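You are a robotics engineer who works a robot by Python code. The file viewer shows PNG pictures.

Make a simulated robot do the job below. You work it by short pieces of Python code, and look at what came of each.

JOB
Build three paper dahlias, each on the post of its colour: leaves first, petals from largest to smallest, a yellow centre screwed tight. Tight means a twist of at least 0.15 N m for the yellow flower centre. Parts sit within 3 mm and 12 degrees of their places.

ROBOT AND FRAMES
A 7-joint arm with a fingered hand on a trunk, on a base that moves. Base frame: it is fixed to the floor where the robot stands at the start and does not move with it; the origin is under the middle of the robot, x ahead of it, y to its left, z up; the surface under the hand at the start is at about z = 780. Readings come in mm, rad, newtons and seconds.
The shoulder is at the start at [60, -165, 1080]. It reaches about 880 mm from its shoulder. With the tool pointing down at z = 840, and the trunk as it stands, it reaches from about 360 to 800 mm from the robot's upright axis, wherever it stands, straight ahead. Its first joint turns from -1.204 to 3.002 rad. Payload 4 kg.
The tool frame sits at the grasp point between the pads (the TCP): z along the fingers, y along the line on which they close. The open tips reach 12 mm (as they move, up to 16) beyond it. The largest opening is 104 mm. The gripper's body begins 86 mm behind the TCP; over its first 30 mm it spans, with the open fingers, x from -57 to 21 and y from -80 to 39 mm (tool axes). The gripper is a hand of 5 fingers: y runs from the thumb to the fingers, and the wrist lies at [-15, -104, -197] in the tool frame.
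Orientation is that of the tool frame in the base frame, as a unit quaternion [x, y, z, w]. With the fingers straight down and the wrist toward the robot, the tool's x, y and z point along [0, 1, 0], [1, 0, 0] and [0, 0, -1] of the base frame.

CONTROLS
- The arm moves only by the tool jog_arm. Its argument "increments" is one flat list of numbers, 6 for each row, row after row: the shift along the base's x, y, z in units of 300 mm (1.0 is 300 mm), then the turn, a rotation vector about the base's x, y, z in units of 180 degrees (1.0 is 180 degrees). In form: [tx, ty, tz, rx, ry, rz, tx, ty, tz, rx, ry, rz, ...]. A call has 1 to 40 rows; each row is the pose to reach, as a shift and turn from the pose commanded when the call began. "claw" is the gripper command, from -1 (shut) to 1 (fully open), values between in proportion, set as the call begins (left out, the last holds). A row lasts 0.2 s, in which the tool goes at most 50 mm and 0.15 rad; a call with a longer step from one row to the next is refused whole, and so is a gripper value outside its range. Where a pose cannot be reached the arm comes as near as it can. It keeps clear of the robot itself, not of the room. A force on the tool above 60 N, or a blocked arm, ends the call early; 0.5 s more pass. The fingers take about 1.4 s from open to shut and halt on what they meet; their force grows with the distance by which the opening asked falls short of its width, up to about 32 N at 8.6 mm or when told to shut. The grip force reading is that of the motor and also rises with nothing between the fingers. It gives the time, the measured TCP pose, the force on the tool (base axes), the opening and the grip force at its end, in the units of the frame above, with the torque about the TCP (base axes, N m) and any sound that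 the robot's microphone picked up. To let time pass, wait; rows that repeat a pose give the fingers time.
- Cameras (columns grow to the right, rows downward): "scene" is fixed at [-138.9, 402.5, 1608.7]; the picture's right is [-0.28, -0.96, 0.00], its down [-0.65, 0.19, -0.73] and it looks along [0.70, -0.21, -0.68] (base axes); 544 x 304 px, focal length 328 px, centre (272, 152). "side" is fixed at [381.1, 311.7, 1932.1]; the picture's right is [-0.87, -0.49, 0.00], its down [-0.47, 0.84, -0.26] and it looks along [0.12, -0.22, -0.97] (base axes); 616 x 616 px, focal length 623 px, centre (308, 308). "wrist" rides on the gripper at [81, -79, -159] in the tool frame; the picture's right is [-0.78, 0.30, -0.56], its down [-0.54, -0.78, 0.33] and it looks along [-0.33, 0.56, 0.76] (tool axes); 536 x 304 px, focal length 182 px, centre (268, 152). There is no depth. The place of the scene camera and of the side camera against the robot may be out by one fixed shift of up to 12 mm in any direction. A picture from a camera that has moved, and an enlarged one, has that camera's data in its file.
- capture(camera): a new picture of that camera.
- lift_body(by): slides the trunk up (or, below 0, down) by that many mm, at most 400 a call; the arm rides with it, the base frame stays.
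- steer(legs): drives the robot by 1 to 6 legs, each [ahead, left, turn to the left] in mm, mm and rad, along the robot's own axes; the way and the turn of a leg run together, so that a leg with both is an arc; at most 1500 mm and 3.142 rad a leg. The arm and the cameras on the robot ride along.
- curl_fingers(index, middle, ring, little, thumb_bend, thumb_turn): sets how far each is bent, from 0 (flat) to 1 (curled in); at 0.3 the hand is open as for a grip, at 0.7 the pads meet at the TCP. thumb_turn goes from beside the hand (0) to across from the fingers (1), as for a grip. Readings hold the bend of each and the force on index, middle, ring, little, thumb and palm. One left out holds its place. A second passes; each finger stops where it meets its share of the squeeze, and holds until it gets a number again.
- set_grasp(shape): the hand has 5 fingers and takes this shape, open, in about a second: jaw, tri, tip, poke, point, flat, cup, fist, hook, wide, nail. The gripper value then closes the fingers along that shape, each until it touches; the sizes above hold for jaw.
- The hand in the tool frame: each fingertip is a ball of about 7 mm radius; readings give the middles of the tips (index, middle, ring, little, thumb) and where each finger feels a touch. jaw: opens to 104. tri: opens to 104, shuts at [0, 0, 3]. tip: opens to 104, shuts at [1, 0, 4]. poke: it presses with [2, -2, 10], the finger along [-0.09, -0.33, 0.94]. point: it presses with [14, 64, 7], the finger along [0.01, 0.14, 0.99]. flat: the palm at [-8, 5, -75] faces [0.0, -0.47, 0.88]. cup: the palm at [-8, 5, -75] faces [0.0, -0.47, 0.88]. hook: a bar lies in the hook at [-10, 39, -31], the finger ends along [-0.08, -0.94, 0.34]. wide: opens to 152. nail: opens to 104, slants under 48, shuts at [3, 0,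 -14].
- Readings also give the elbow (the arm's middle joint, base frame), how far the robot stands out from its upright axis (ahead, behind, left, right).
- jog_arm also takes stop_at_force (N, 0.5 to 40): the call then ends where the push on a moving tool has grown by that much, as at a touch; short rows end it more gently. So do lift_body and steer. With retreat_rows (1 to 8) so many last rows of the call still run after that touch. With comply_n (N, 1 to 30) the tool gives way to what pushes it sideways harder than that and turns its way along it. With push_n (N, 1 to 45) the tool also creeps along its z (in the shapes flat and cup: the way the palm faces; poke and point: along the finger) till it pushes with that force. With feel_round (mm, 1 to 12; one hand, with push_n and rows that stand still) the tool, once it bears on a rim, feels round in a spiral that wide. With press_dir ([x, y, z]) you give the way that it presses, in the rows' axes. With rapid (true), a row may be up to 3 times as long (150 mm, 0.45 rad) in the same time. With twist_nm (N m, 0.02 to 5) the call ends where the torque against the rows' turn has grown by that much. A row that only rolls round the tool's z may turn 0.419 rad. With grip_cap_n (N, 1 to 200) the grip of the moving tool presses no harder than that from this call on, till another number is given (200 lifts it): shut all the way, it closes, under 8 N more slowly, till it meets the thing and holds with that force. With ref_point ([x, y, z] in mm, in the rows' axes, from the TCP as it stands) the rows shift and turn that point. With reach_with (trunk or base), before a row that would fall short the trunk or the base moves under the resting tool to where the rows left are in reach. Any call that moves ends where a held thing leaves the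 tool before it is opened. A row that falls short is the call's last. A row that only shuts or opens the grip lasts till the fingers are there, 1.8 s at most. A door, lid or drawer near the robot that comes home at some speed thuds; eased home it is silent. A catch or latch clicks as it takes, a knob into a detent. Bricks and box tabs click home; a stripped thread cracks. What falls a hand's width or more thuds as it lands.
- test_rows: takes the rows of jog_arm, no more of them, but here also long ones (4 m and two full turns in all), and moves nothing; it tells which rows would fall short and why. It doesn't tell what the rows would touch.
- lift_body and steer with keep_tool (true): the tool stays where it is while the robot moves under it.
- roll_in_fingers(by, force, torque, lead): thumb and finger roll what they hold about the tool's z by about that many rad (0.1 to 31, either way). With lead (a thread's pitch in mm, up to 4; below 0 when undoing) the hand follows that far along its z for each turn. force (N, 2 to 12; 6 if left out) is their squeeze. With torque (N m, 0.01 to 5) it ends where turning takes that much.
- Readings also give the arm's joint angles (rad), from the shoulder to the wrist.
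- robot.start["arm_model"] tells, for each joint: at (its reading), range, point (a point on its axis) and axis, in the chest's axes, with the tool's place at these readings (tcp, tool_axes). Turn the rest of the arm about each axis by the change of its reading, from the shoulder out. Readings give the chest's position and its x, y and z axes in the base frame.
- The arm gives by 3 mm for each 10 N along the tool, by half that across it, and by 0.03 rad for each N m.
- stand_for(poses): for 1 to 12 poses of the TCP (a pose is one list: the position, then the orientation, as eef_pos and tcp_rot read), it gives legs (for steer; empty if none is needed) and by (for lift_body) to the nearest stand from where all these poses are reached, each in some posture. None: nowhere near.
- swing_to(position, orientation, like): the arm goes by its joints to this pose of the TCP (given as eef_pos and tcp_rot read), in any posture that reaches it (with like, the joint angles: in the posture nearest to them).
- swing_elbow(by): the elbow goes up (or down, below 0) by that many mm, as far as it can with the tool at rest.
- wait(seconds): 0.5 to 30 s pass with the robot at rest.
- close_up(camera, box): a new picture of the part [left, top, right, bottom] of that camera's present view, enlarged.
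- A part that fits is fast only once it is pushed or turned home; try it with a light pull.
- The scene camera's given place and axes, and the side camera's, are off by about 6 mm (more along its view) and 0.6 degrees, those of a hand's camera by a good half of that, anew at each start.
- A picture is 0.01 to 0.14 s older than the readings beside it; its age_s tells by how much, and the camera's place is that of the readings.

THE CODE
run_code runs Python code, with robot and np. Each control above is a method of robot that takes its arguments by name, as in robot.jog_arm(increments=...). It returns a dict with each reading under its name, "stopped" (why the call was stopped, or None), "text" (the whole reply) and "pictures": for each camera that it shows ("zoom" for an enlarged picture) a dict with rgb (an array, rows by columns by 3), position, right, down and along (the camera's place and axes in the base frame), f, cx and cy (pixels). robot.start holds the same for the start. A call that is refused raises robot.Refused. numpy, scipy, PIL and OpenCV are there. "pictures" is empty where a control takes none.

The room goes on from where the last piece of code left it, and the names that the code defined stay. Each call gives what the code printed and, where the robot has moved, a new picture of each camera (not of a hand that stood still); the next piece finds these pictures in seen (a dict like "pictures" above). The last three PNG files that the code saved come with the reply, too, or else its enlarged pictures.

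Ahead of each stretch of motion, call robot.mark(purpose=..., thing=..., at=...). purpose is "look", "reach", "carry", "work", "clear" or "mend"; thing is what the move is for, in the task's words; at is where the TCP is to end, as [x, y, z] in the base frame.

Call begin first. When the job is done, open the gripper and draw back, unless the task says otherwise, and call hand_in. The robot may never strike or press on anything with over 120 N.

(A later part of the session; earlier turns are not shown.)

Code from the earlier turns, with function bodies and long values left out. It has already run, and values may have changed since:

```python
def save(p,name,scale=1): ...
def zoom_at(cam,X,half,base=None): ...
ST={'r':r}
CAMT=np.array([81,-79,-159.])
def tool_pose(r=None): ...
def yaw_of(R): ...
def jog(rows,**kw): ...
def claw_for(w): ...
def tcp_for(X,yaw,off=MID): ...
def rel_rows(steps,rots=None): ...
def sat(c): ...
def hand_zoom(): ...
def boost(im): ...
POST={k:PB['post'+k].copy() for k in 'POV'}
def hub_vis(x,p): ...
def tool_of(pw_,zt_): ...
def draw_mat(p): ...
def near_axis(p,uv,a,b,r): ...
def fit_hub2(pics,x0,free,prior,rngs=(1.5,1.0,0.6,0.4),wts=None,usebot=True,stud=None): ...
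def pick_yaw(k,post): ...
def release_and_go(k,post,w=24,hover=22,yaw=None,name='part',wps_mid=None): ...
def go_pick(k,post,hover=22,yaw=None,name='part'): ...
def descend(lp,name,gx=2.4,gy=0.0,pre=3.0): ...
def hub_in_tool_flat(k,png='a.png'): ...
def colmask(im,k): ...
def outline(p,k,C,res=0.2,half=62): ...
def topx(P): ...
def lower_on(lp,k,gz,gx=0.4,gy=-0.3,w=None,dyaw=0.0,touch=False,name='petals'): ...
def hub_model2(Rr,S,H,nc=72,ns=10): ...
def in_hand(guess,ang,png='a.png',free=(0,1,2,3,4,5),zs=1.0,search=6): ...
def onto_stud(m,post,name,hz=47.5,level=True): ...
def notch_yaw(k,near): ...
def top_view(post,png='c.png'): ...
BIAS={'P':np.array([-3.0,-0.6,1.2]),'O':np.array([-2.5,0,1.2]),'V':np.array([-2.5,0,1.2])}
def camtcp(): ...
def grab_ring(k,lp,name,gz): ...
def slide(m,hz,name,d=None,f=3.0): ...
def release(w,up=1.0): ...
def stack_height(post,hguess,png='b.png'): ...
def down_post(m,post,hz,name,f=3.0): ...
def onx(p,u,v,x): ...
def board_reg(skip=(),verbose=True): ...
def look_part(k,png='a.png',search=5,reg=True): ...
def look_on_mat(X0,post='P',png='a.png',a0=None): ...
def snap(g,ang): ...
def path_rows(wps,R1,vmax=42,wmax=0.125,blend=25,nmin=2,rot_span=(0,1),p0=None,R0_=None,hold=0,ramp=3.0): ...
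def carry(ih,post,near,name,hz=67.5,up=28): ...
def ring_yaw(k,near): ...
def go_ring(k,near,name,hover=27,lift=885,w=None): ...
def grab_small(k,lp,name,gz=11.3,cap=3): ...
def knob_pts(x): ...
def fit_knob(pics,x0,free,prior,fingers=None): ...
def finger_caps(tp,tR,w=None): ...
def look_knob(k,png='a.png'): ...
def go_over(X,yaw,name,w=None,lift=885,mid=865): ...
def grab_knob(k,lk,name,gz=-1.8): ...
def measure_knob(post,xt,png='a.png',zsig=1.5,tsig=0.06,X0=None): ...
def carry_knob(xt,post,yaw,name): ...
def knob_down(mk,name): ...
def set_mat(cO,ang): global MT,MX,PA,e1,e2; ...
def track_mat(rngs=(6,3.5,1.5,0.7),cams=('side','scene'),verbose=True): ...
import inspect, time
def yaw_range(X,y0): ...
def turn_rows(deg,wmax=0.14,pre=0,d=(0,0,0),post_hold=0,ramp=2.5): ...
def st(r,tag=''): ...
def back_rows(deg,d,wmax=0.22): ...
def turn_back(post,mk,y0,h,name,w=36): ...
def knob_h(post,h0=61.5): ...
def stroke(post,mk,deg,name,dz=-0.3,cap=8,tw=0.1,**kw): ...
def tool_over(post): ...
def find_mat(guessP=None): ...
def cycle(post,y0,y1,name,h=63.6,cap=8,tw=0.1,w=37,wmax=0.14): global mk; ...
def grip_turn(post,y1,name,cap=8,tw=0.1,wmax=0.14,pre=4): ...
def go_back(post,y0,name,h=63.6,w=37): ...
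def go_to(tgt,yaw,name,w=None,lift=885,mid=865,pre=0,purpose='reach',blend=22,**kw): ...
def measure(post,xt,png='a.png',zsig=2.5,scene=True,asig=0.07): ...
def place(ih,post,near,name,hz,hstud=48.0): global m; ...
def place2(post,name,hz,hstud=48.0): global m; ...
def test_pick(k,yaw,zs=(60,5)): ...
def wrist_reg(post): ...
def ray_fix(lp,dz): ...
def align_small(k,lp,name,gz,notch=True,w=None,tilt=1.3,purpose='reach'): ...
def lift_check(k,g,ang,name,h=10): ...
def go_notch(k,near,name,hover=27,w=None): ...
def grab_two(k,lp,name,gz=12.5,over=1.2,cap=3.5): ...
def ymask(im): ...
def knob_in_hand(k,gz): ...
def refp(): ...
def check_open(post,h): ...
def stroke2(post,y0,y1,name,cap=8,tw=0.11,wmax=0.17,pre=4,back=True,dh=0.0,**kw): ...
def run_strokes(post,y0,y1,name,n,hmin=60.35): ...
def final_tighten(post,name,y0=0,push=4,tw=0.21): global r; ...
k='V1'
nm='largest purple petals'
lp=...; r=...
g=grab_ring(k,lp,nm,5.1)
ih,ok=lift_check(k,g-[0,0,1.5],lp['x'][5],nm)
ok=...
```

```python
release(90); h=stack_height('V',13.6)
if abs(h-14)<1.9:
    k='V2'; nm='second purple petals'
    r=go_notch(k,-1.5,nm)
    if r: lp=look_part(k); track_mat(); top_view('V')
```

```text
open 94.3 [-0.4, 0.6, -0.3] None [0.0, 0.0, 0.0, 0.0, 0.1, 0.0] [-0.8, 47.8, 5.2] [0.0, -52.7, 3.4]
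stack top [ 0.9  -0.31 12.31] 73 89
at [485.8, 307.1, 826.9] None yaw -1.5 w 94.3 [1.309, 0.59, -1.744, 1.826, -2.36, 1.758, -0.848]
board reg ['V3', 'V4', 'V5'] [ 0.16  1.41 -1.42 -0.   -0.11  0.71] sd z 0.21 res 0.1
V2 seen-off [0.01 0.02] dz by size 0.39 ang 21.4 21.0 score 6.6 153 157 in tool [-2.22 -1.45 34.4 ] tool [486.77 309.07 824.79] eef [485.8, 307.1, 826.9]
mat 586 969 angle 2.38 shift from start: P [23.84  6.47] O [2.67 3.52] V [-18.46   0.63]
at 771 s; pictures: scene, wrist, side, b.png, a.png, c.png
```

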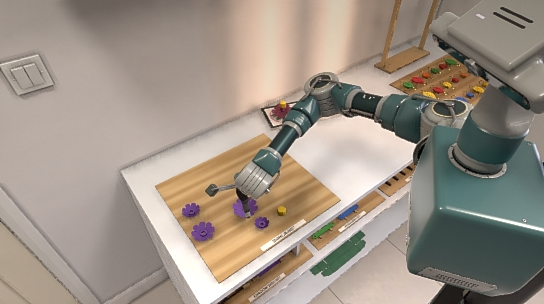

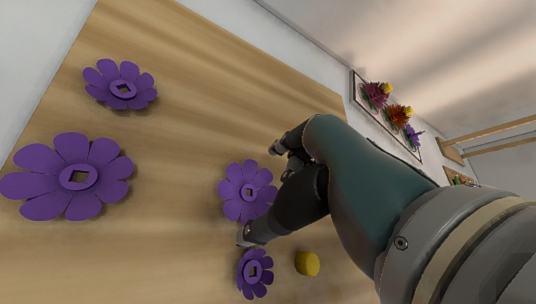

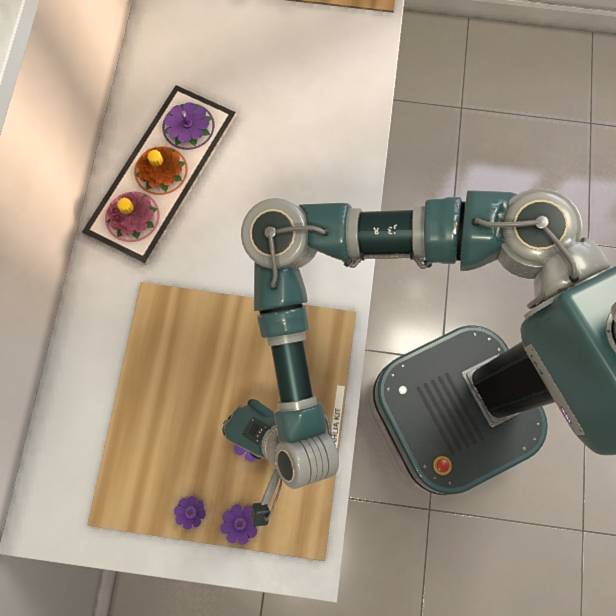

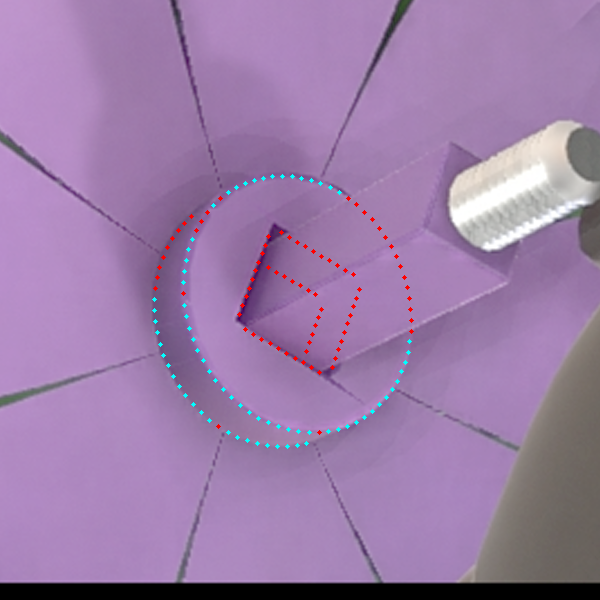

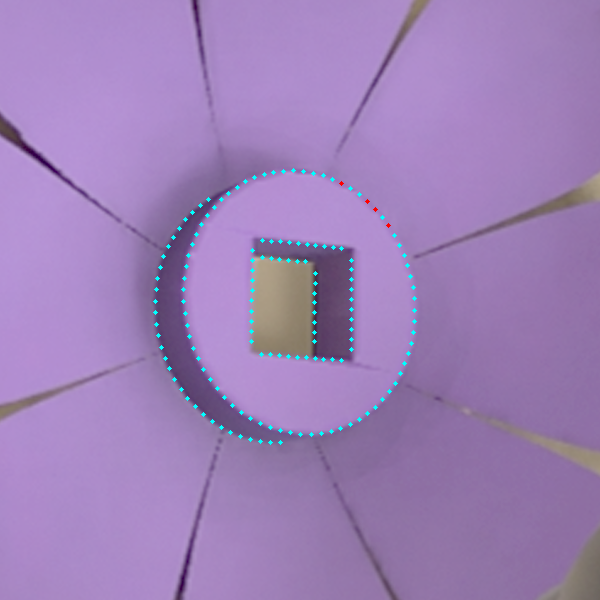

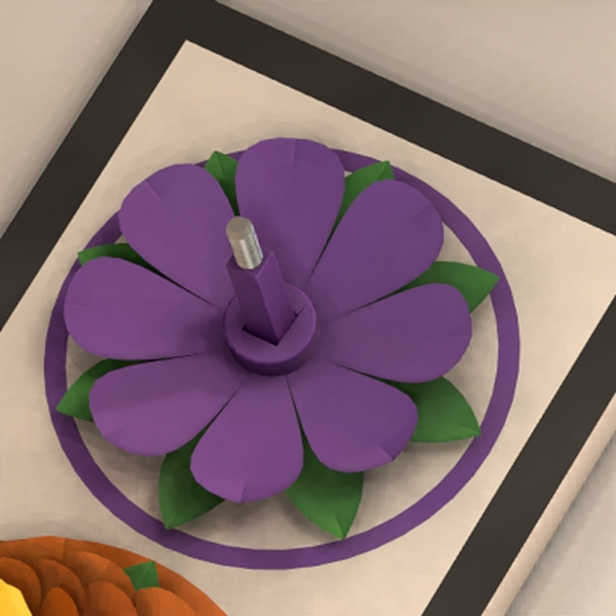

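```python
src=inspect.getsource(down_post).replace("d=np.r_[-off[:2],0]","d=np.r_[-0.75*off[:2],0]"); exec(src)
BIAS['V']=np.array([-3.8,-1.8,0.6])
g=grab_ring(k,lp,nm,5.9)
ih,ok=lift_check(k,g-[0,0,1],lp['x'][5],nm)
if ok: ok=place(ih,'V',-20,nm,25.5)
print(ok); st(ST['r'])
```

```text
down [483.7, 303.8, 797.8] [0.2, -0.3, 2.1] [0.3, 0.1, 0.0, 0.0, 1.4, 0.0] [[-0.4, 46.6, 12.3], None, None, None, [3.6, -45.1, 11.7]] None [0.0, 46.9, 6.8] [1.2, -39.7, 3.4]
cam tcp [484.05 304.92 796.94]
shut 69.4 [0.3, -0.8, 1.7] [2.8, 0.0, 0.1, 0.1, 3.8, 0.0] [[0.2, 40.9, 1.3], None, None, None, [1.9, -33.9, 3.3]] [0.2, 42.9, 5.0] [0.5, -33.9, 2.8]
lift t 775.5 stop: None yaw -1.3 w 67.1 F [-0.5, -0.2, 0.2] T [0.01, -0.02, 0.01] ff [4.0, 0.0, 0.0, 0.0, 3.7, 0.0] [[1.3, 40.9, 1.1], None, None, None, [0.0, -29.8, -1.3]] None
in hand [0.03 6.86 4.15] tilt [-1.93  2.21] hole-yaw 22.5 [10.43  9.    6.2 ] score 5.6 151 157
over post [913.3, -171.4, 864.0] None 63.2 [4.7, 0.0, 0.0, 0.0, 3.9, 0.0] [[0.5, 40.0, -0.7], None, None, None, [0.8, -31.1, -1.8]] yaw -20.1 [1.227, 1.606, -1.651, 1.203, -2.065, 0.841, -1.902]
reg 420 382 tool [-5.71  2.02 71.08] -19.7 | hub-post [ 0.6  -0.72 66.82] tilt [-2.19  2.42] dang 0.2 hole 9.17 [(142, 157), (42, 58)] in tool [-0.5   6.88  4.24]
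on stud None [-0.1, 0.5, -0.2] [4.8, 0.0, 0.1, 0.1, 4.0, 0.0]
reg 382 389 tool [-6.23  1.72 52.33] -19.7 | hub-post [ 0.01 -0.55 48.81] tilt [-0.77  1.37] dang -1.5 hole 9.15 [(117, 121), (43, 51)] in tool [-0.19  6.59  3.62]
down post None [-0.6, -0.8, 1.3] [4.5, 0.0, 0.0, 0.0, 4.4, 0.0] 62.4
reg 340 398 tool [-6.22  3.59 28.7 ] -19.7 | hub-post [ 0.27  0.73 25.59] tilt [-1.74  2.69] dang -3.2 hole 9.07 [(89, 92), (25, 44)] in tool [-0.64  7.02  3.21]
True
 t 785.9 stop: None yaw -19.8 w 62.4 F [-0.6, -0.8, 1.3] T [0.03, 0.0, -0.02] ff [4.5, 0.0, 0.0, 0.0, 4.4, 0.0] [[0.3, 41.0, 0.8], None, None, None, [1.2, -31.3, -0.3]] None
at 786 s; pictures: scene, wrist, side, a.png, b.png, c.png
```

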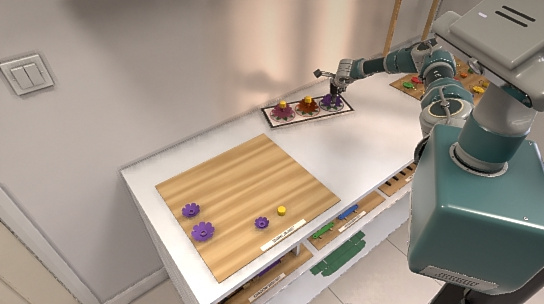

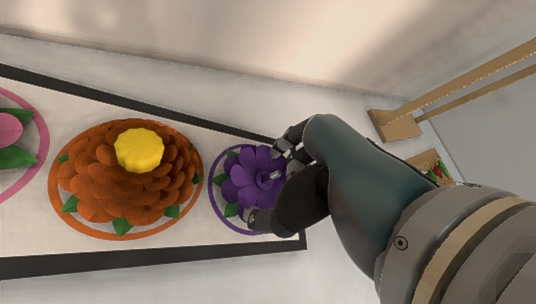

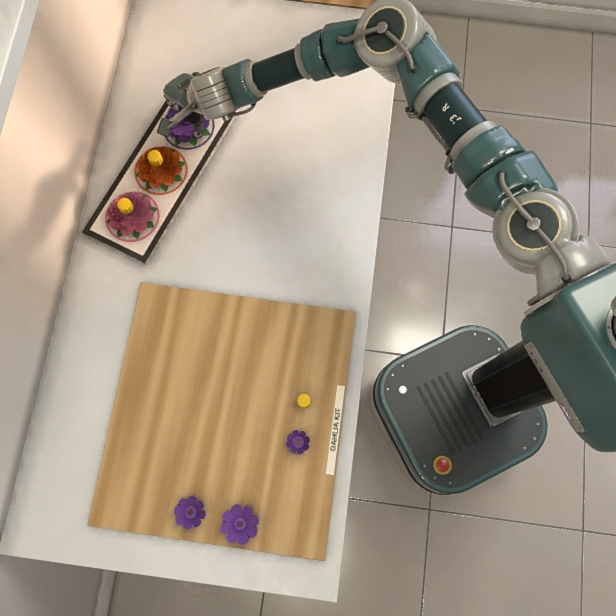

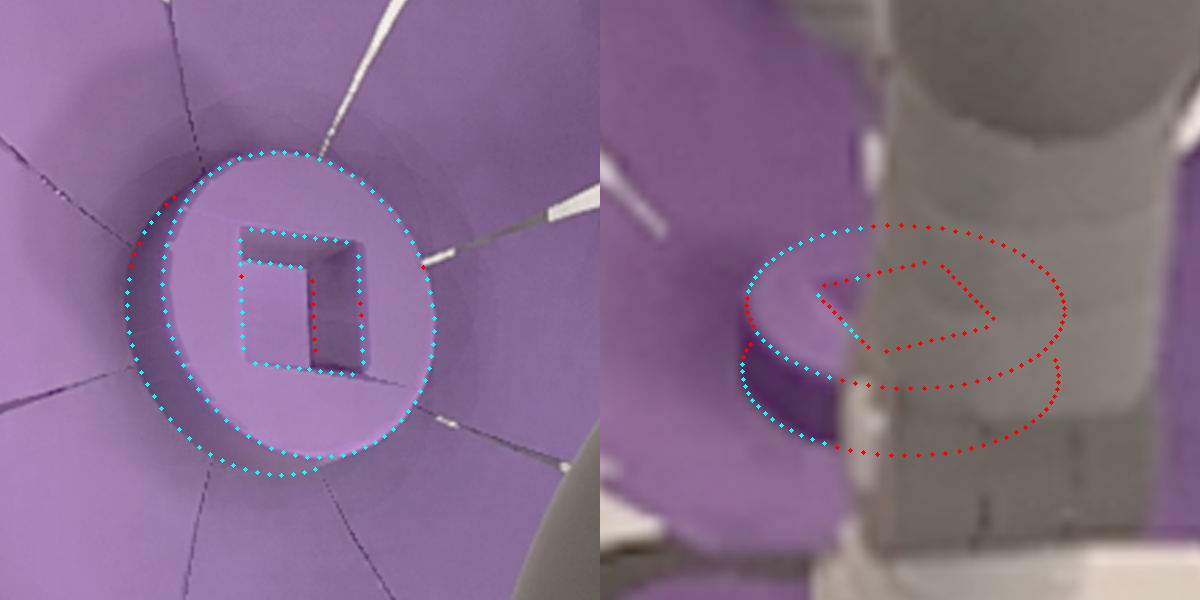

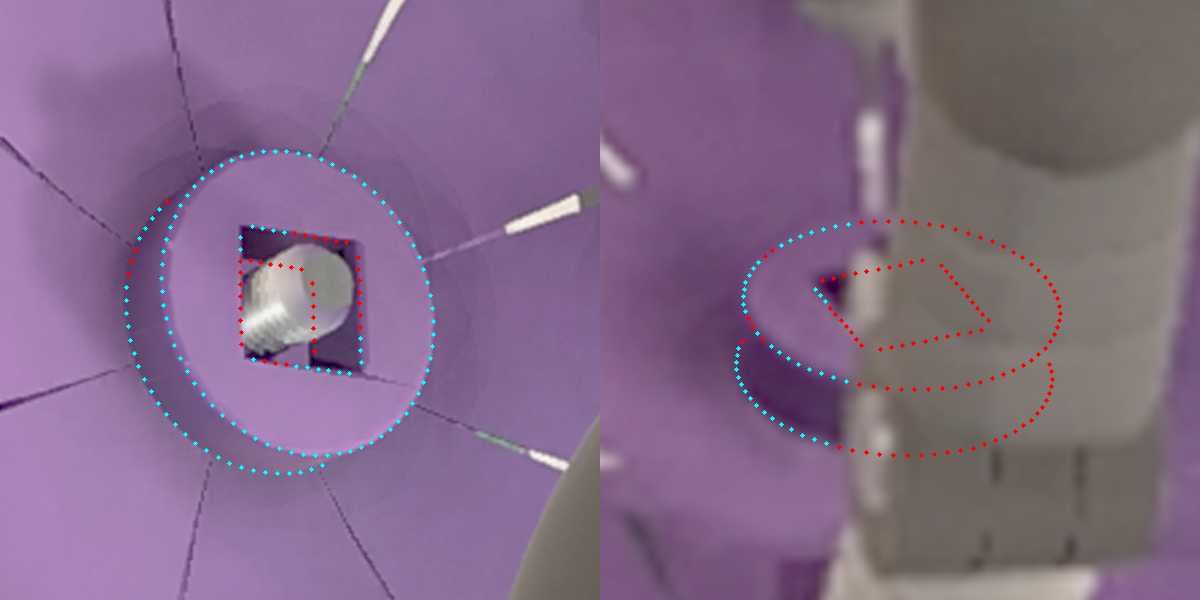

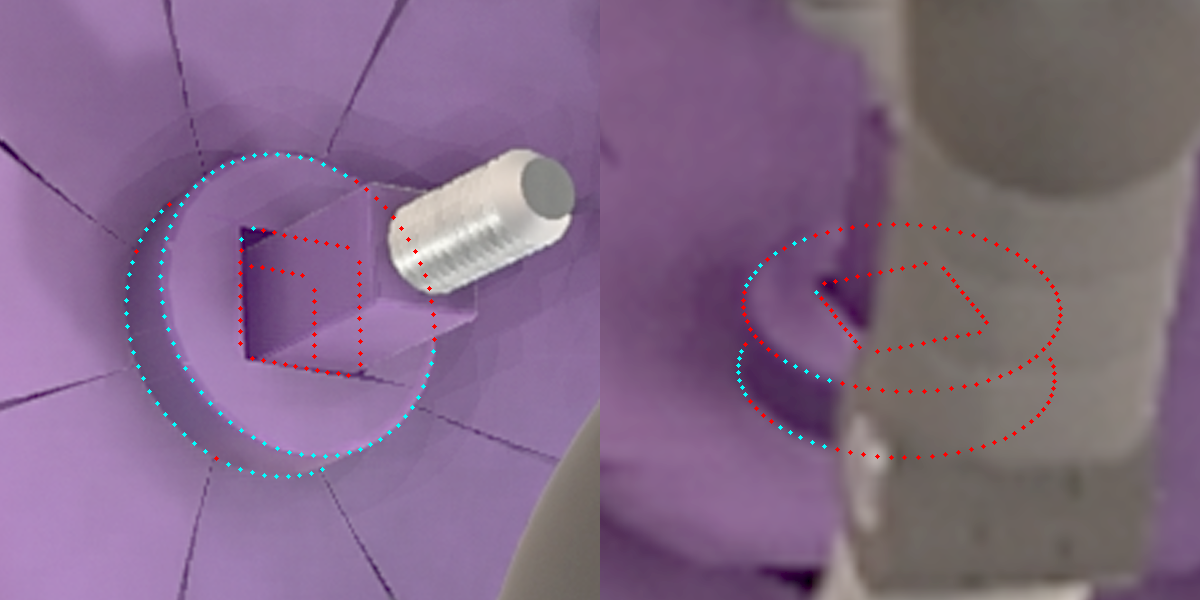

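```python
release(90); h=stack_height('V',20.6)
if abs(h-21)<1.9:
    k='V3'; nm='third purple petals'
    r=go_notch(k,-24,nm,w=None)
    if r: lp=look_part(k); track_mat(); top_view('V')
```

```text
open 93.0 [-0.3, -0.5, -1.0] None [0.1, 0.1, 0.0, 0.0, 0.0, 0.0] [-0.4, 55.6, 4.1] [0.4, -50.1, 3.9]
stack top [-0.39  0.11 20.86] 83 90
at [432.8, 444.6, 824.8] None yaw -23.9 w 91.6 [1.426, 0.024, -1.888, 1.052, -1.951, 1.723, -0.667]
board reg ['V4'] [-0.15  1.37 -0.34  0.02  0.05  0.16] sd z 1.1 res 0.1
V3 seen-off [-0.33 -0.07] dz by size 1.31 ang 20.8 20.9 score 6.7 148 153 in tool [-4.03  1.06 33.51] tool [432.89 447.58 823.9 ] eef [432.8, 444.6, 824.8]
mat 623 1140 angle 2.38 shift from start: P [23.77  6.53] O [2.58 3.58] V [-18.57   0.68]
at 793 s; pictures: scene, wrist, side, b.png, a.png, c.png
```

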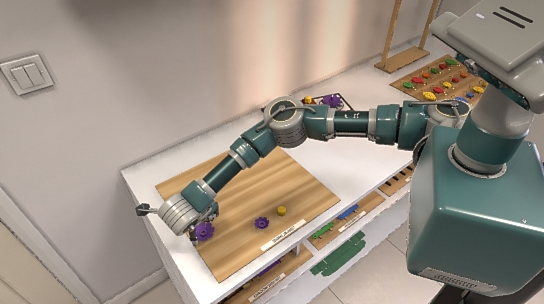

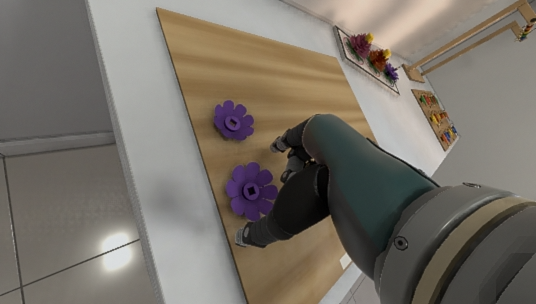

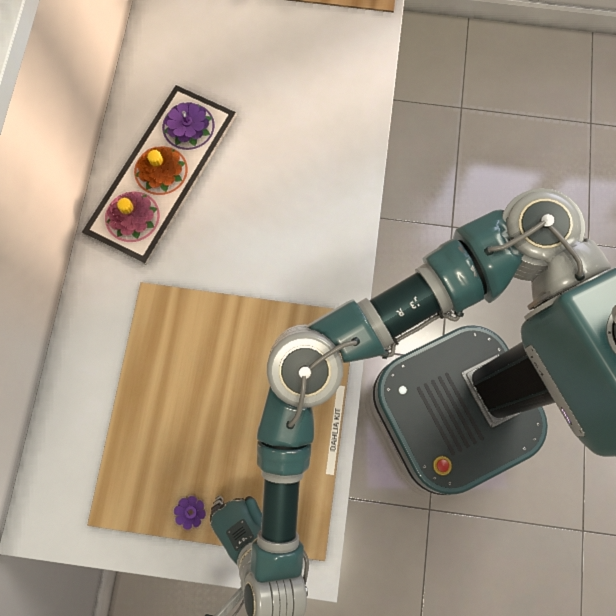

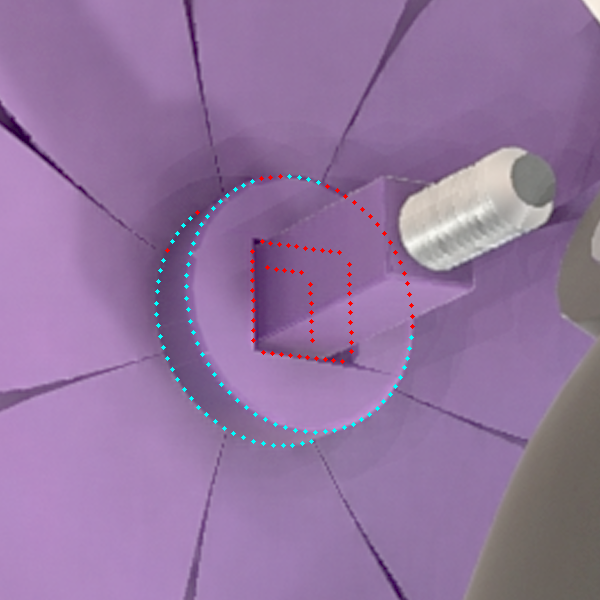

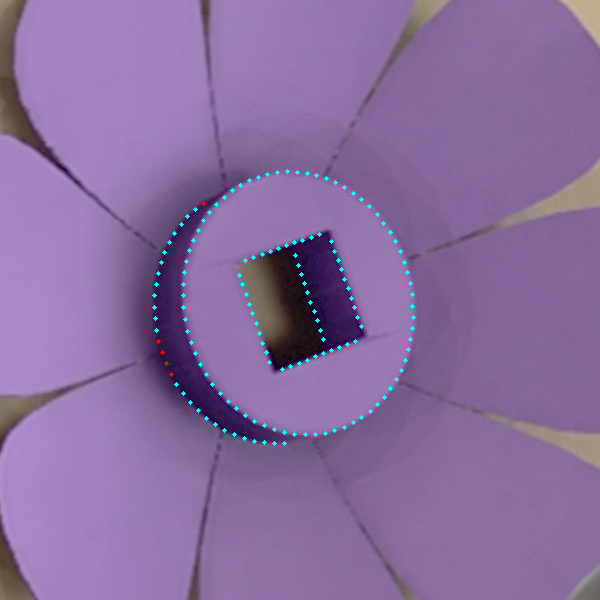

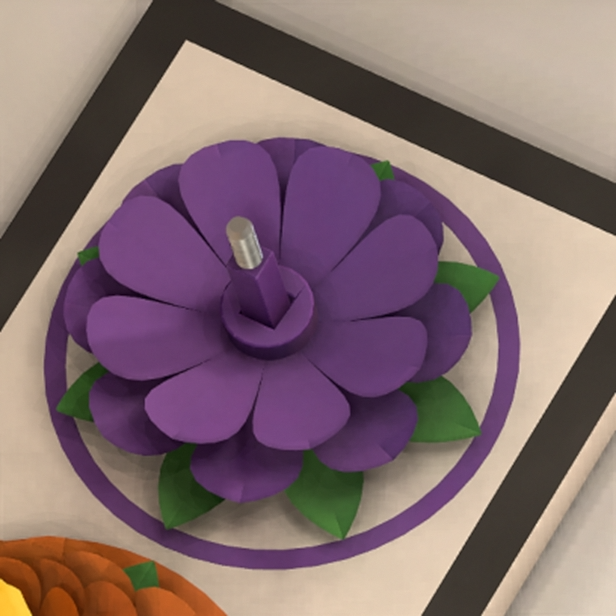

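```python
exec(inspect.getsource(align_small).replace("{4:28,5:22}","{3:34,4:28,5:22}"))
def grab_two(k,lp,name,gz=12.5,over=1.6,cap=3.5):
    Wn={3:57,4:48,5:39}[int(k[1])]
    l2=align_small(k,lp,name,gz); ft=np.array(ST['r']['fingertips']); mid=(ft[0,1]+ft[4,1])/2
    if abs(mid)>2.2: print('CHECK fingers',ft[0],ft[4]); return None,l2
    e=l2['xt']-np.array([0,0.0,gz])
    if np.linalg.norm(e)>4 or not l2['good']: print('CHECK'); return None,l2
    if abs(e[0])>1.5 or abs(e[1])>1.1 or e[2]<-0.7 or e[2]>1.0:
        d=l2['tR']@e*0.7; jog(rel_rows([d,d])); l2=look_part(k,png=None); e=l2['xt']-np.array([0,0,gz])
        if abs(e[0])>1.8 or abs(e[1])>1.5 or e[2]<-1.0 or e[2]>1.4: print('CHECK'); return None,l2
    r=jog(rel_rows([[0,0,0]]*5),claw=claw_for(Wn-11),grip_cap_n=1.5); st(r,'touch'); ft=np.array(r['fingertips']); print(ft[0],ft[4])
    ih=in_hand([0,0.3,gz-0.5],l2['x'][5],zs=1.5,png='b.png')
    t=r.get('touch')
    if not t or t[0] is None or t[4] is None or np.degrees(np.linalg.norm(ih['xt'][3:5]))>4: print('CHECK'); return None,l2
    h=np.clip((t[0][2]+t[4][2])/2-3.4+over,0,5)
    r=jog(rel_rows([[0,0,-h*.4],[0,0,-h*.8],[0,0,-h]])); st(r,'sink %.1f'%h); t=r['touch']
    h2=np.clip((t[0][2]+t[4][2])/2-2.0,0,2.5) if t and t[0] and t[4] else 0
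    h2=h2+0.4 if h2>0.4 else 0
    r=jog(rel_rows([[0,0,-h2*.6],[0,0,-h2],[0,0,-h2]]),claw=claw_for(Wn-17),grip_cap_n=cap); st(r,'firm %.1f'%h2)
    ih=in_hand(ih['xt'][:3]-[0,0,h+h2+0.5],l2['x'][5],zs=1.5,png='c.png')
    return ih,l2
ray_fix(lp,-0.5)
ih,l2=grab_two(k,lp,nm,gz=11.4,cap=4.5)
ok=False
if ih: ih,ok=lift_check(k,ih['xt'][:3],l2['x'][5],nm)
if ok and (ST['r']['touch'][0][2]+ST['r']['touch'][4][2])/2<2.6: ok=place(ih,'V',-43,nm,33.5); print(ok); st(ST['r'])
```

```text
aligned t 794.9 stop: None yaw -23.7 w 75.1 F [0.4, 0.4, 0.2] T [0.04, 0.01, -0.01] ff [0.0, 0.1, 0.0, 0.0, 0.0, 0.0] None None
[-0.2, 44.7, 4.0] [-0.4, -46.5, 3.3]
board reg ['V4'] [ 0.12  1.29 -0.23  0.    0.03  0.14] sd z 1.02 res 0.1
V3 seen-off [-0.18 -0.08] dz by size 1.16 ang 20.9 20.9 score 5.5 149 154 in tool [ 0.7 -0.4 11.4] tool [432.18 442.83 801.78] eef [431.9, 440.8, 802.1]
touch t 796.5 stop: None yaw -23.7 w 58.6 F [0.2, -1.1, -0.6] T [-0.02, 0.01, -0.02] ff [1.1, 0.1, 0.0, 0.1, 1.0, 0.1] [[0.1, 31.5, 3.0], None, None, None, [0.0, -31.9, 1.5]] None
[ 0.2 36.9  3.7] [  0.1 -36.8   3.3]
in hand [-0.14  1.18  8.82] tilt [ 0.1  -0.16] hole-yaw 44.2 [10.43  9.    6.2 ] score 5.6 146 156
sink 0.5 t 797.2 stop: None yaw -23.7 w 58.6 F [0.2, 0.9, -0.1] T [-0.01, -0.02, -0.02] ff [1.0, 0.1, 0.0, 0.0, 1.1, 0.0] [[-0.1, 31.9, 2.7], None, None, None, [0.3, -31.3, 1.7]] None
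firm 0.0 t 798.2 stop: None yaw -23.7 w 54.9 F [0.1, -0.2, 0.0] T [-0.02, 0.01, 0.01] ff [4.4, 0.0, 0.0, 0.0, 4.0, 0.1] [[-0.3, 31.9, 4.3], None, None, None, [0.4, -31.0, 1.3]] None
in hand [0.45 1.03 8.24] tilt [0.85 0.89] hole-yaw 44.3 [10.43  9.    6.2 ] score 5.6 145 156
lift t 799.4 stop: None yaw -23.7 w 54.8 F [-0.4, -0.3, -0.6] T [-0.01, 0.03, -0.03] ff [4.3, 0.0, 0.0, 0.1, 4.1, 0.0] [[0.6, 32.5, 4.5], None, None, None, [1.1, -31.2, 0.6]] None
in hand [0.53 0.91 7.98] tilt [1.16 0.92] hole-yaw 44.5 [10.43  9.    6.2 ] score 4.4 154 155
over post [916.9, -174.7, 867.2] None 54.4 [4.4, 0.0, 0.0, 0.1, 3.8, 0.0] [[0.2, 31.9, 4.0], None, None, None, [1.6, -31.0, 1.1]] yaw -42.2 [1.531, 1.492, -1.941, 1.101, -2.091, 1.107, -1.573]
reg 310 382 tool [-1.53  0.11 74.71] -42.2 | hub-post [-0.35 -0.55 66.17] tilt [0.8  2.17] dang -0.0 hole 9.12 [(141, 154), (49, 79)] in tool [0.33 1.29 8.54]
on stud None [0.6, -1.0, -0.6] [4.6, 0.0, 0.0, 0.0, 3.8, 0.0]
reg 310 393 tool [-2.32  0.8  57.07] -42.2 | hub-post [-0.84  0.04 48.58] tilt [0.   0.21] dang 1.4 hole 9.1 [(120, 122), (47, 62)] in tool [0.33 1.31 8.54]
down post None [-0.3, -1.0, 0.5] [4.6, 0.1, 0.1, 0.0, 3.9, 0.1] 54.4
reg 303 397 tool [-0.76  1.24 42.08] -42.2 | hub-post [ 0.62  0.19 33.26] tilt [-1.02  1.16] dang 1.4 hole 9.3 [(87, 90), (30, 42)] in tool [0.04 1.42 8.88]
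True
 t 810.1 stop: None yaw -42.3 w 54.4 F [-0.3, -1.0, 0.5] T [0.0, -0.01, 0.01] ff [4.6, 0.1, 0.1, 0.0, 3.9, 0.1] [[0.1, 32.0, 4.1], None, None, None, [1.3, -31.0, 0.7]] None
at 810 s; pictures: scene, wrist, side, a.png, b.png, c.png
```

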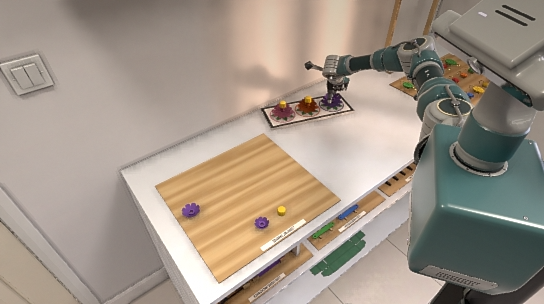

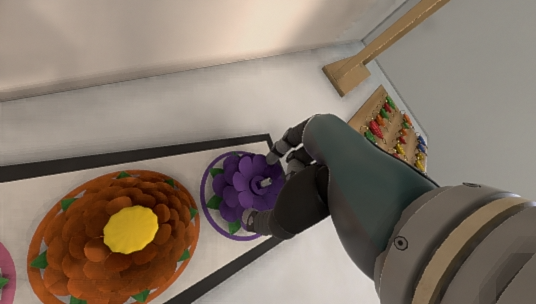

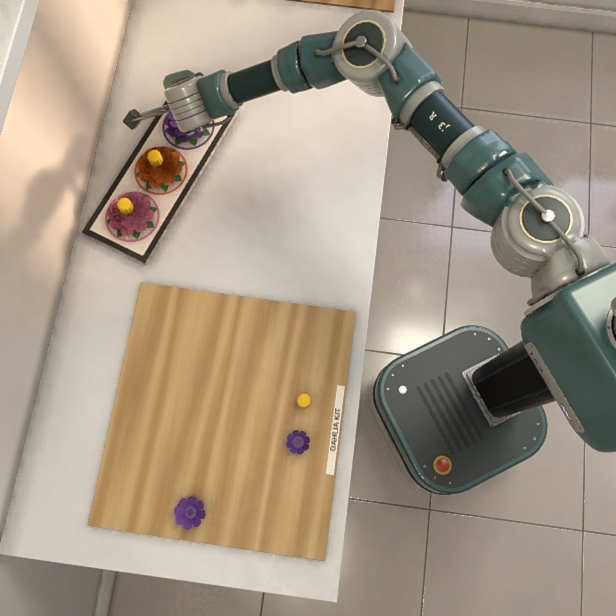

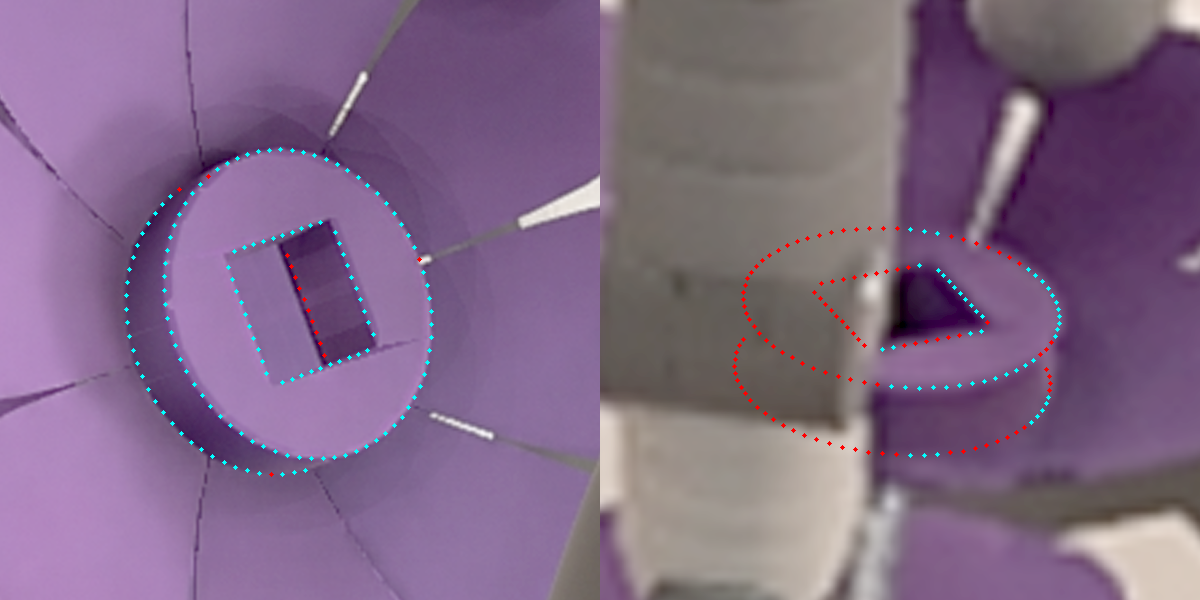

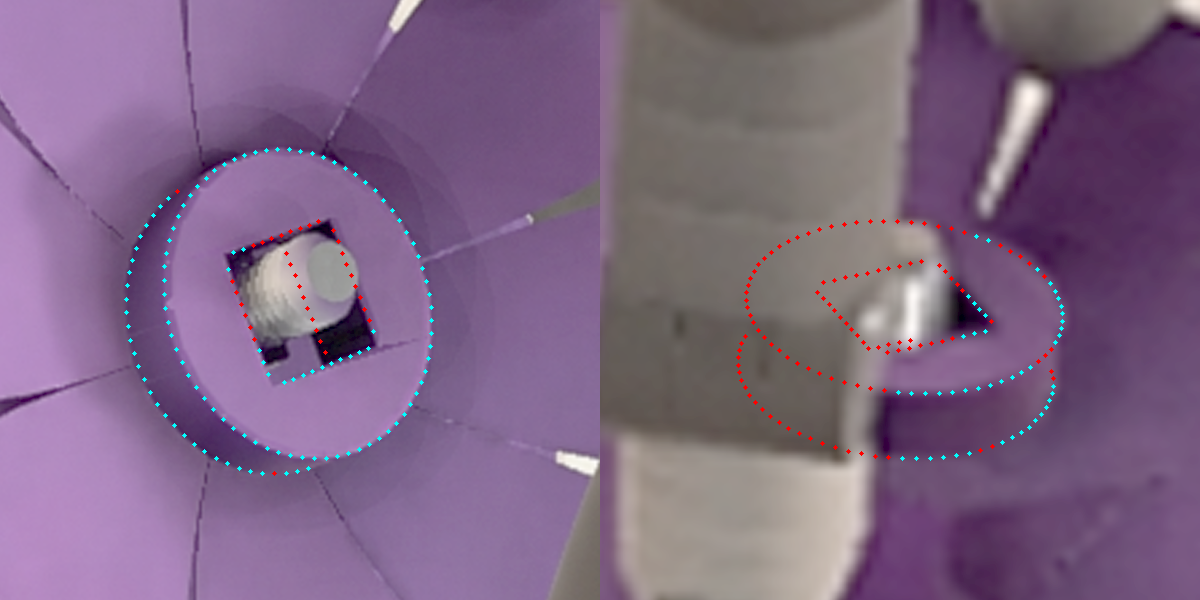

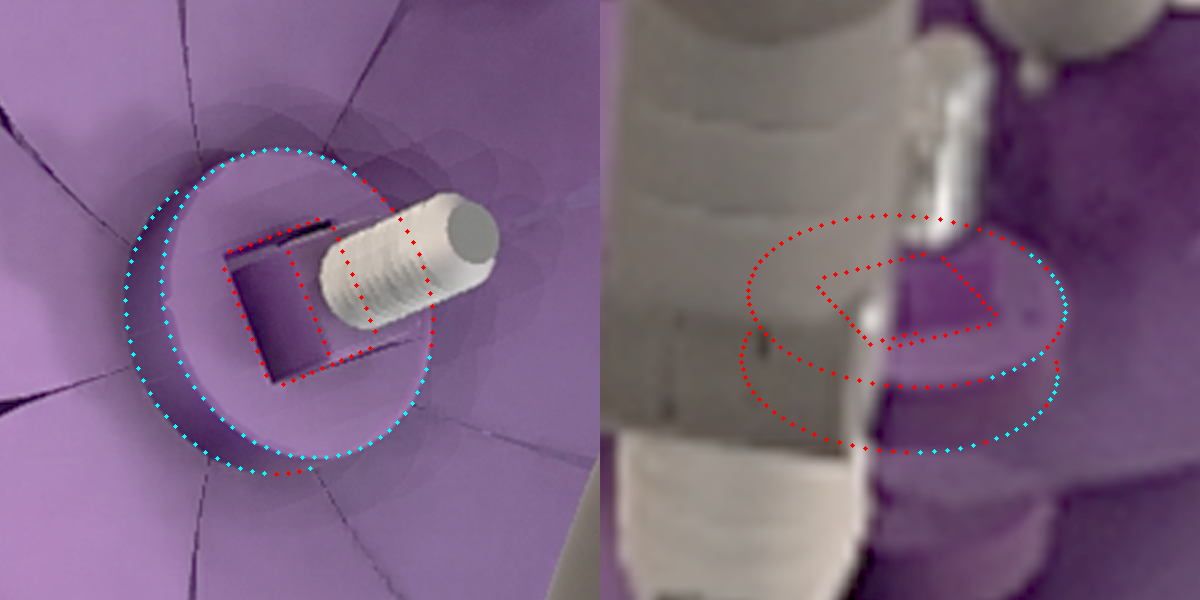

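```python
release(68); h=stack_height('V',27.6)
if abs(h-28)<1.9:
    k='V4'; nm='fourth purple petals'
    r=go_notch(k,43,nm)
    if r:
        lp=look_part(k); track_mat(); top_view('V')
        for z0 in (-2,0,2): 
            v=lp['xt']-CAMT; in_hand(lp['xt']+v/v[2]*z0,lp['x'][5],zs=4,png=None,free=(0,1,2,5))
```

```text
open 67.7 [0.1, 0.9, 0.5] None [0.0, 0.0, 0.1, 0.1, 0.1, 0.0] [0.2, 41.0, 3.9] [-0.2, -40.6, 3.8]
stack top [-0.44  0.21 28.05] 89 90
at [518.5, 470.5, 824.8] None yaw 43.1 w 68.5 [1.454, 0.417, -1.88, 1.354, -2.306, 1.033, -1.655]
board reg [] [0. 0. 0. 0. 0. 0.] sd z 1.2 res 0.0
V4 seen-off [-0.39  1.03] dz by size 0.74 ang -23.9 -24.6 score 5.9 156 156 in tool [-0.83 -2.14 34.78] tool [518.69 472.05 825.17] eef [518.5, 470.5, 824.8]
mat 602 925 angle 2.38 shift from start: P [24.05  6.34] O [2.87 3.4 ] V [-18.26   0.5 ]
in hand [-0.5  -2.5  33.93] tilt [0. 0.] hole-yaw 22.7 [10.43  9.    6.2 ] score 5.5 154 156
in hand [-0.51 -2.49 33.96] tilt [0. 0.] hole-yaw 22.6 [10.43  9.    6.2 ] score 5.7 154 156
in hand [-0.51 -2.49 33.95] tilt [0. 0.] hole-yaw 22.6 [10.43  9.    6.2 ] score 5.6 154 156
at 817 s; pictures: scene, wrist, side, b.png, a.png, c.png
```

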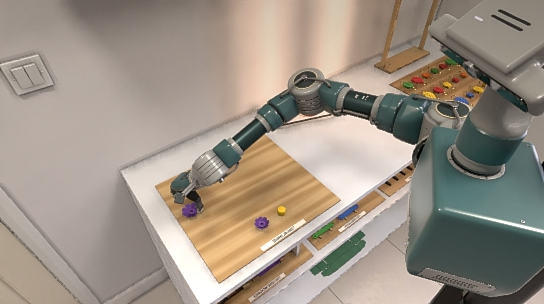

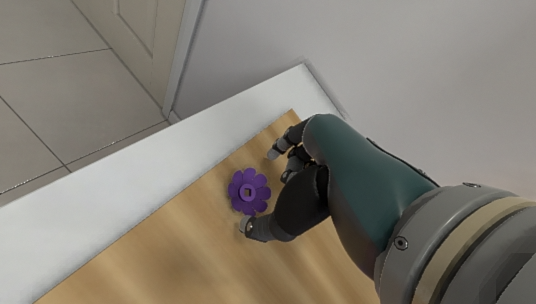

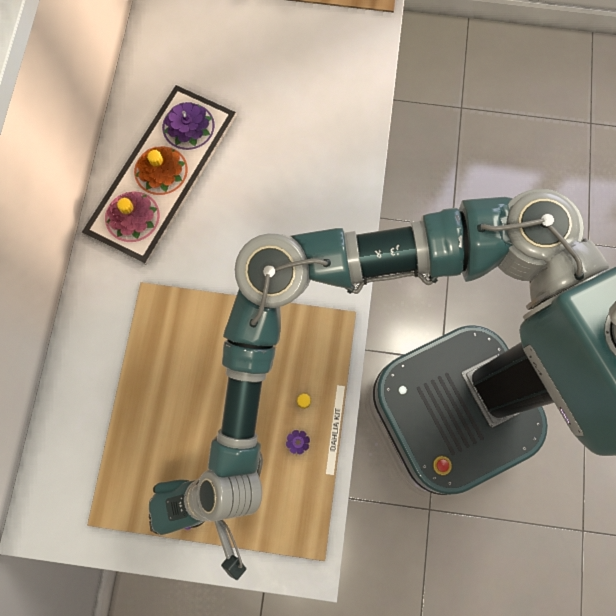

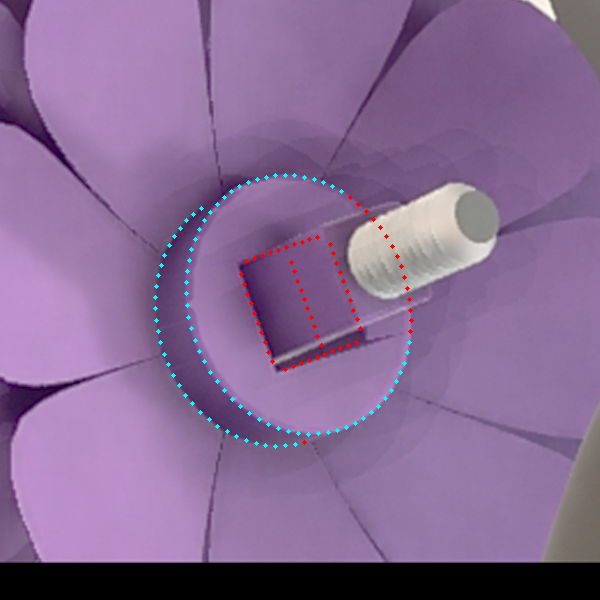

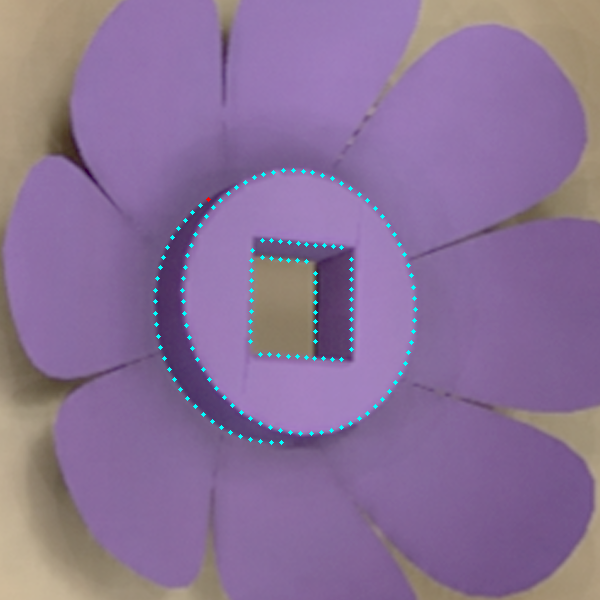

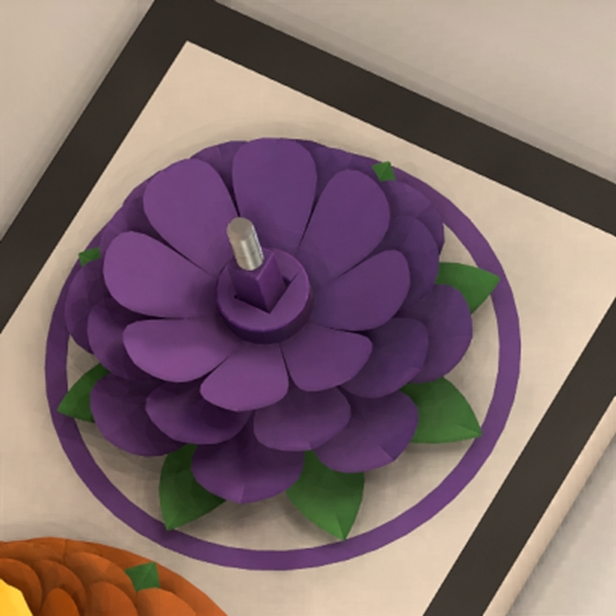

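```python
ih,l2=grab_two(k,lp,nm,gz=13.1,cap=4)
ok=False
if ih: ih,ok=lift_check(k,ih['xt'][:3],l2['x'][5],nm)
if ok and (ST['r']['touch'][0][2]+ST['r']['touch'][4][2])/2<2.6:
    ih['xt'][2]+=0.5
    ok=place(ih,'V',-20,nm,40.0,hstud=48.5); print(ok); st(ST['r'])
```

```text
aligned t 818.3 stop: None yaw 43.8 w 65.0 F [0.4, 0.2, 0.4] T [0.01, 0.0, -0.01] ff [0.0, 0.1, 0.1, 0.0, 0.0, 0.1] None None
[-0.4, 39.1, 4.8] [0.0, -40.0, 2.3]
board reg [] [0. 0. 0. 0. 0. 0.] sd z 1.2 res 0.0
V4 seen-off [ 0.84 -0.18] dz by size 0.55 ang -24.6 -24.6 score 5.1 156 158 in tool [ 0.39  0.03 13.17] tool [518.94 468.51 803.54] eef [516.8, 467.5, 804.4]
touch t 819.9 stop: None yaw 43.8 w 48.4 F [0.7, 0.8, 0.3] T [-0.02, 0.0, -0.01] ff [1.1, 0.0, 0.1, 0.0, 1.2, 0.1] [[-0.2, 26.7, 5.5], None, None, None, [-1.4, -27.8, 2.6]] None
[ 0.1 31.3  3.2] [ -1.2 -33.    2.7]
in hand [-0.37  0.36 11.44] tilt [-0.7   0.75] hole-yaw 23.1 [10.43  9.    6.2 ] score 5.3 155 158
sink 2.2 t 820.9 stop: None yaw 43.8 w 47.9 F [-0.4, -0.1, 0.0] T [0.01, 0.01, -0.01] ff [1.1, 0.1, 0.0, 0.0, 1.0, 0.1] [[-1.1, 26.5, 0.9], None, None, None, [-0.5, -27.2, 1.4]] None
firm 0.0 t 821.8 stop: None yaw 43.8 w 44.3 F [0.5, 0.0, 1.0] T [-0.01, -0.01, 0.0] ff [4.2, 0.0, 0.0, 0.0, 4.0, 0.1] [[-0.4, 26.1, 2.6], None, None, None, [0.0, -26.2, 1.4]] None
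in hand [-0.2   0.39  8.37] tilt [-0.84  0.77] hole-yaw 22.6 [10.43  9.    6.2 ] score 4.7 155 158
lift t 822.8 stop: None yaw 43.8 w 44.0 F [-0.2, 0.1, 0.5] T [0.01, -0.01, 0.04] ff [4.2, 0.0, 0.0, 0.0, 3.9, 0.0] [[-0.1, 27.0, 2.8], None, None, None, [-0.2, -26.3, 1.5]] None
in hand [-0.34  0.47  8.63] tilt [-0.99  0.55] hole-yaw 22.3 [10.43  9.    6.2 ] score 5.1 154 158
over post [917.6, -174.5, 867.5] None 45.0 [4.4, 0.0, 0.0, 0.0, 3.9, 0.0] [[-1.0, 24.9, 1.9], None, None, None, [0.0, -26.4, 0.5]] yaw -20.0 [1.415, 1.597, -1.813, 1.169, -2.049, 0.857, -1.948]
reg 435 382 tool [ 0.04 -0.85 75.48] -19.8 | hub-post [ 0.53 -1.61 67.38] tilt [0.94 3.37] dang 0.9 hole 9.22 [(142, 157), (27, 47)] in tool [-0.57  0.77  8.09]
on stud None [0.5, -0.7, 0.3] [4.1, 0.0, 0.0, 0.0, 3.7, 0.0]
reg 401 392 tool [-0.91  1.09 57.29] -19.8 | hub-post [ 0.12  0.1  48.34] tilt [-1.04 -0.19] dang -0.3 hole 9.06 [(115, 123), (25, 46)] in tool [-0.63  0.89  8.99]
down post None [0.2, 0.0, 0.5] [4.1, 0.0, 0.0, 0.0, 3.8, 0.0] 45.0
reg 386 391 tool [-1.27  0.77 48.67] -19.8 | hub-post [-0.43  0.15 40.29] tilt [-0.27  0.04] dang 0.5 hole 9.16 [(114, 116), (34, 45)] in tool [-0.34  0.62  8.41]
True
 t 832.9 stop: None yaw -20.0 w 45.0 F [0.2, 0.0, 0.5] T [0.01, 0.01, -0.04] ff [4.1, 0.0, 0.0, 0.0, 3.8, 0.0] [[-0.6, 24.7, 1.6], None, None, None, [-0.3, -26.6, -0.1]] None
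at 833 s; pictures: scene, wrist, side, a.png, b.png, c.png
```

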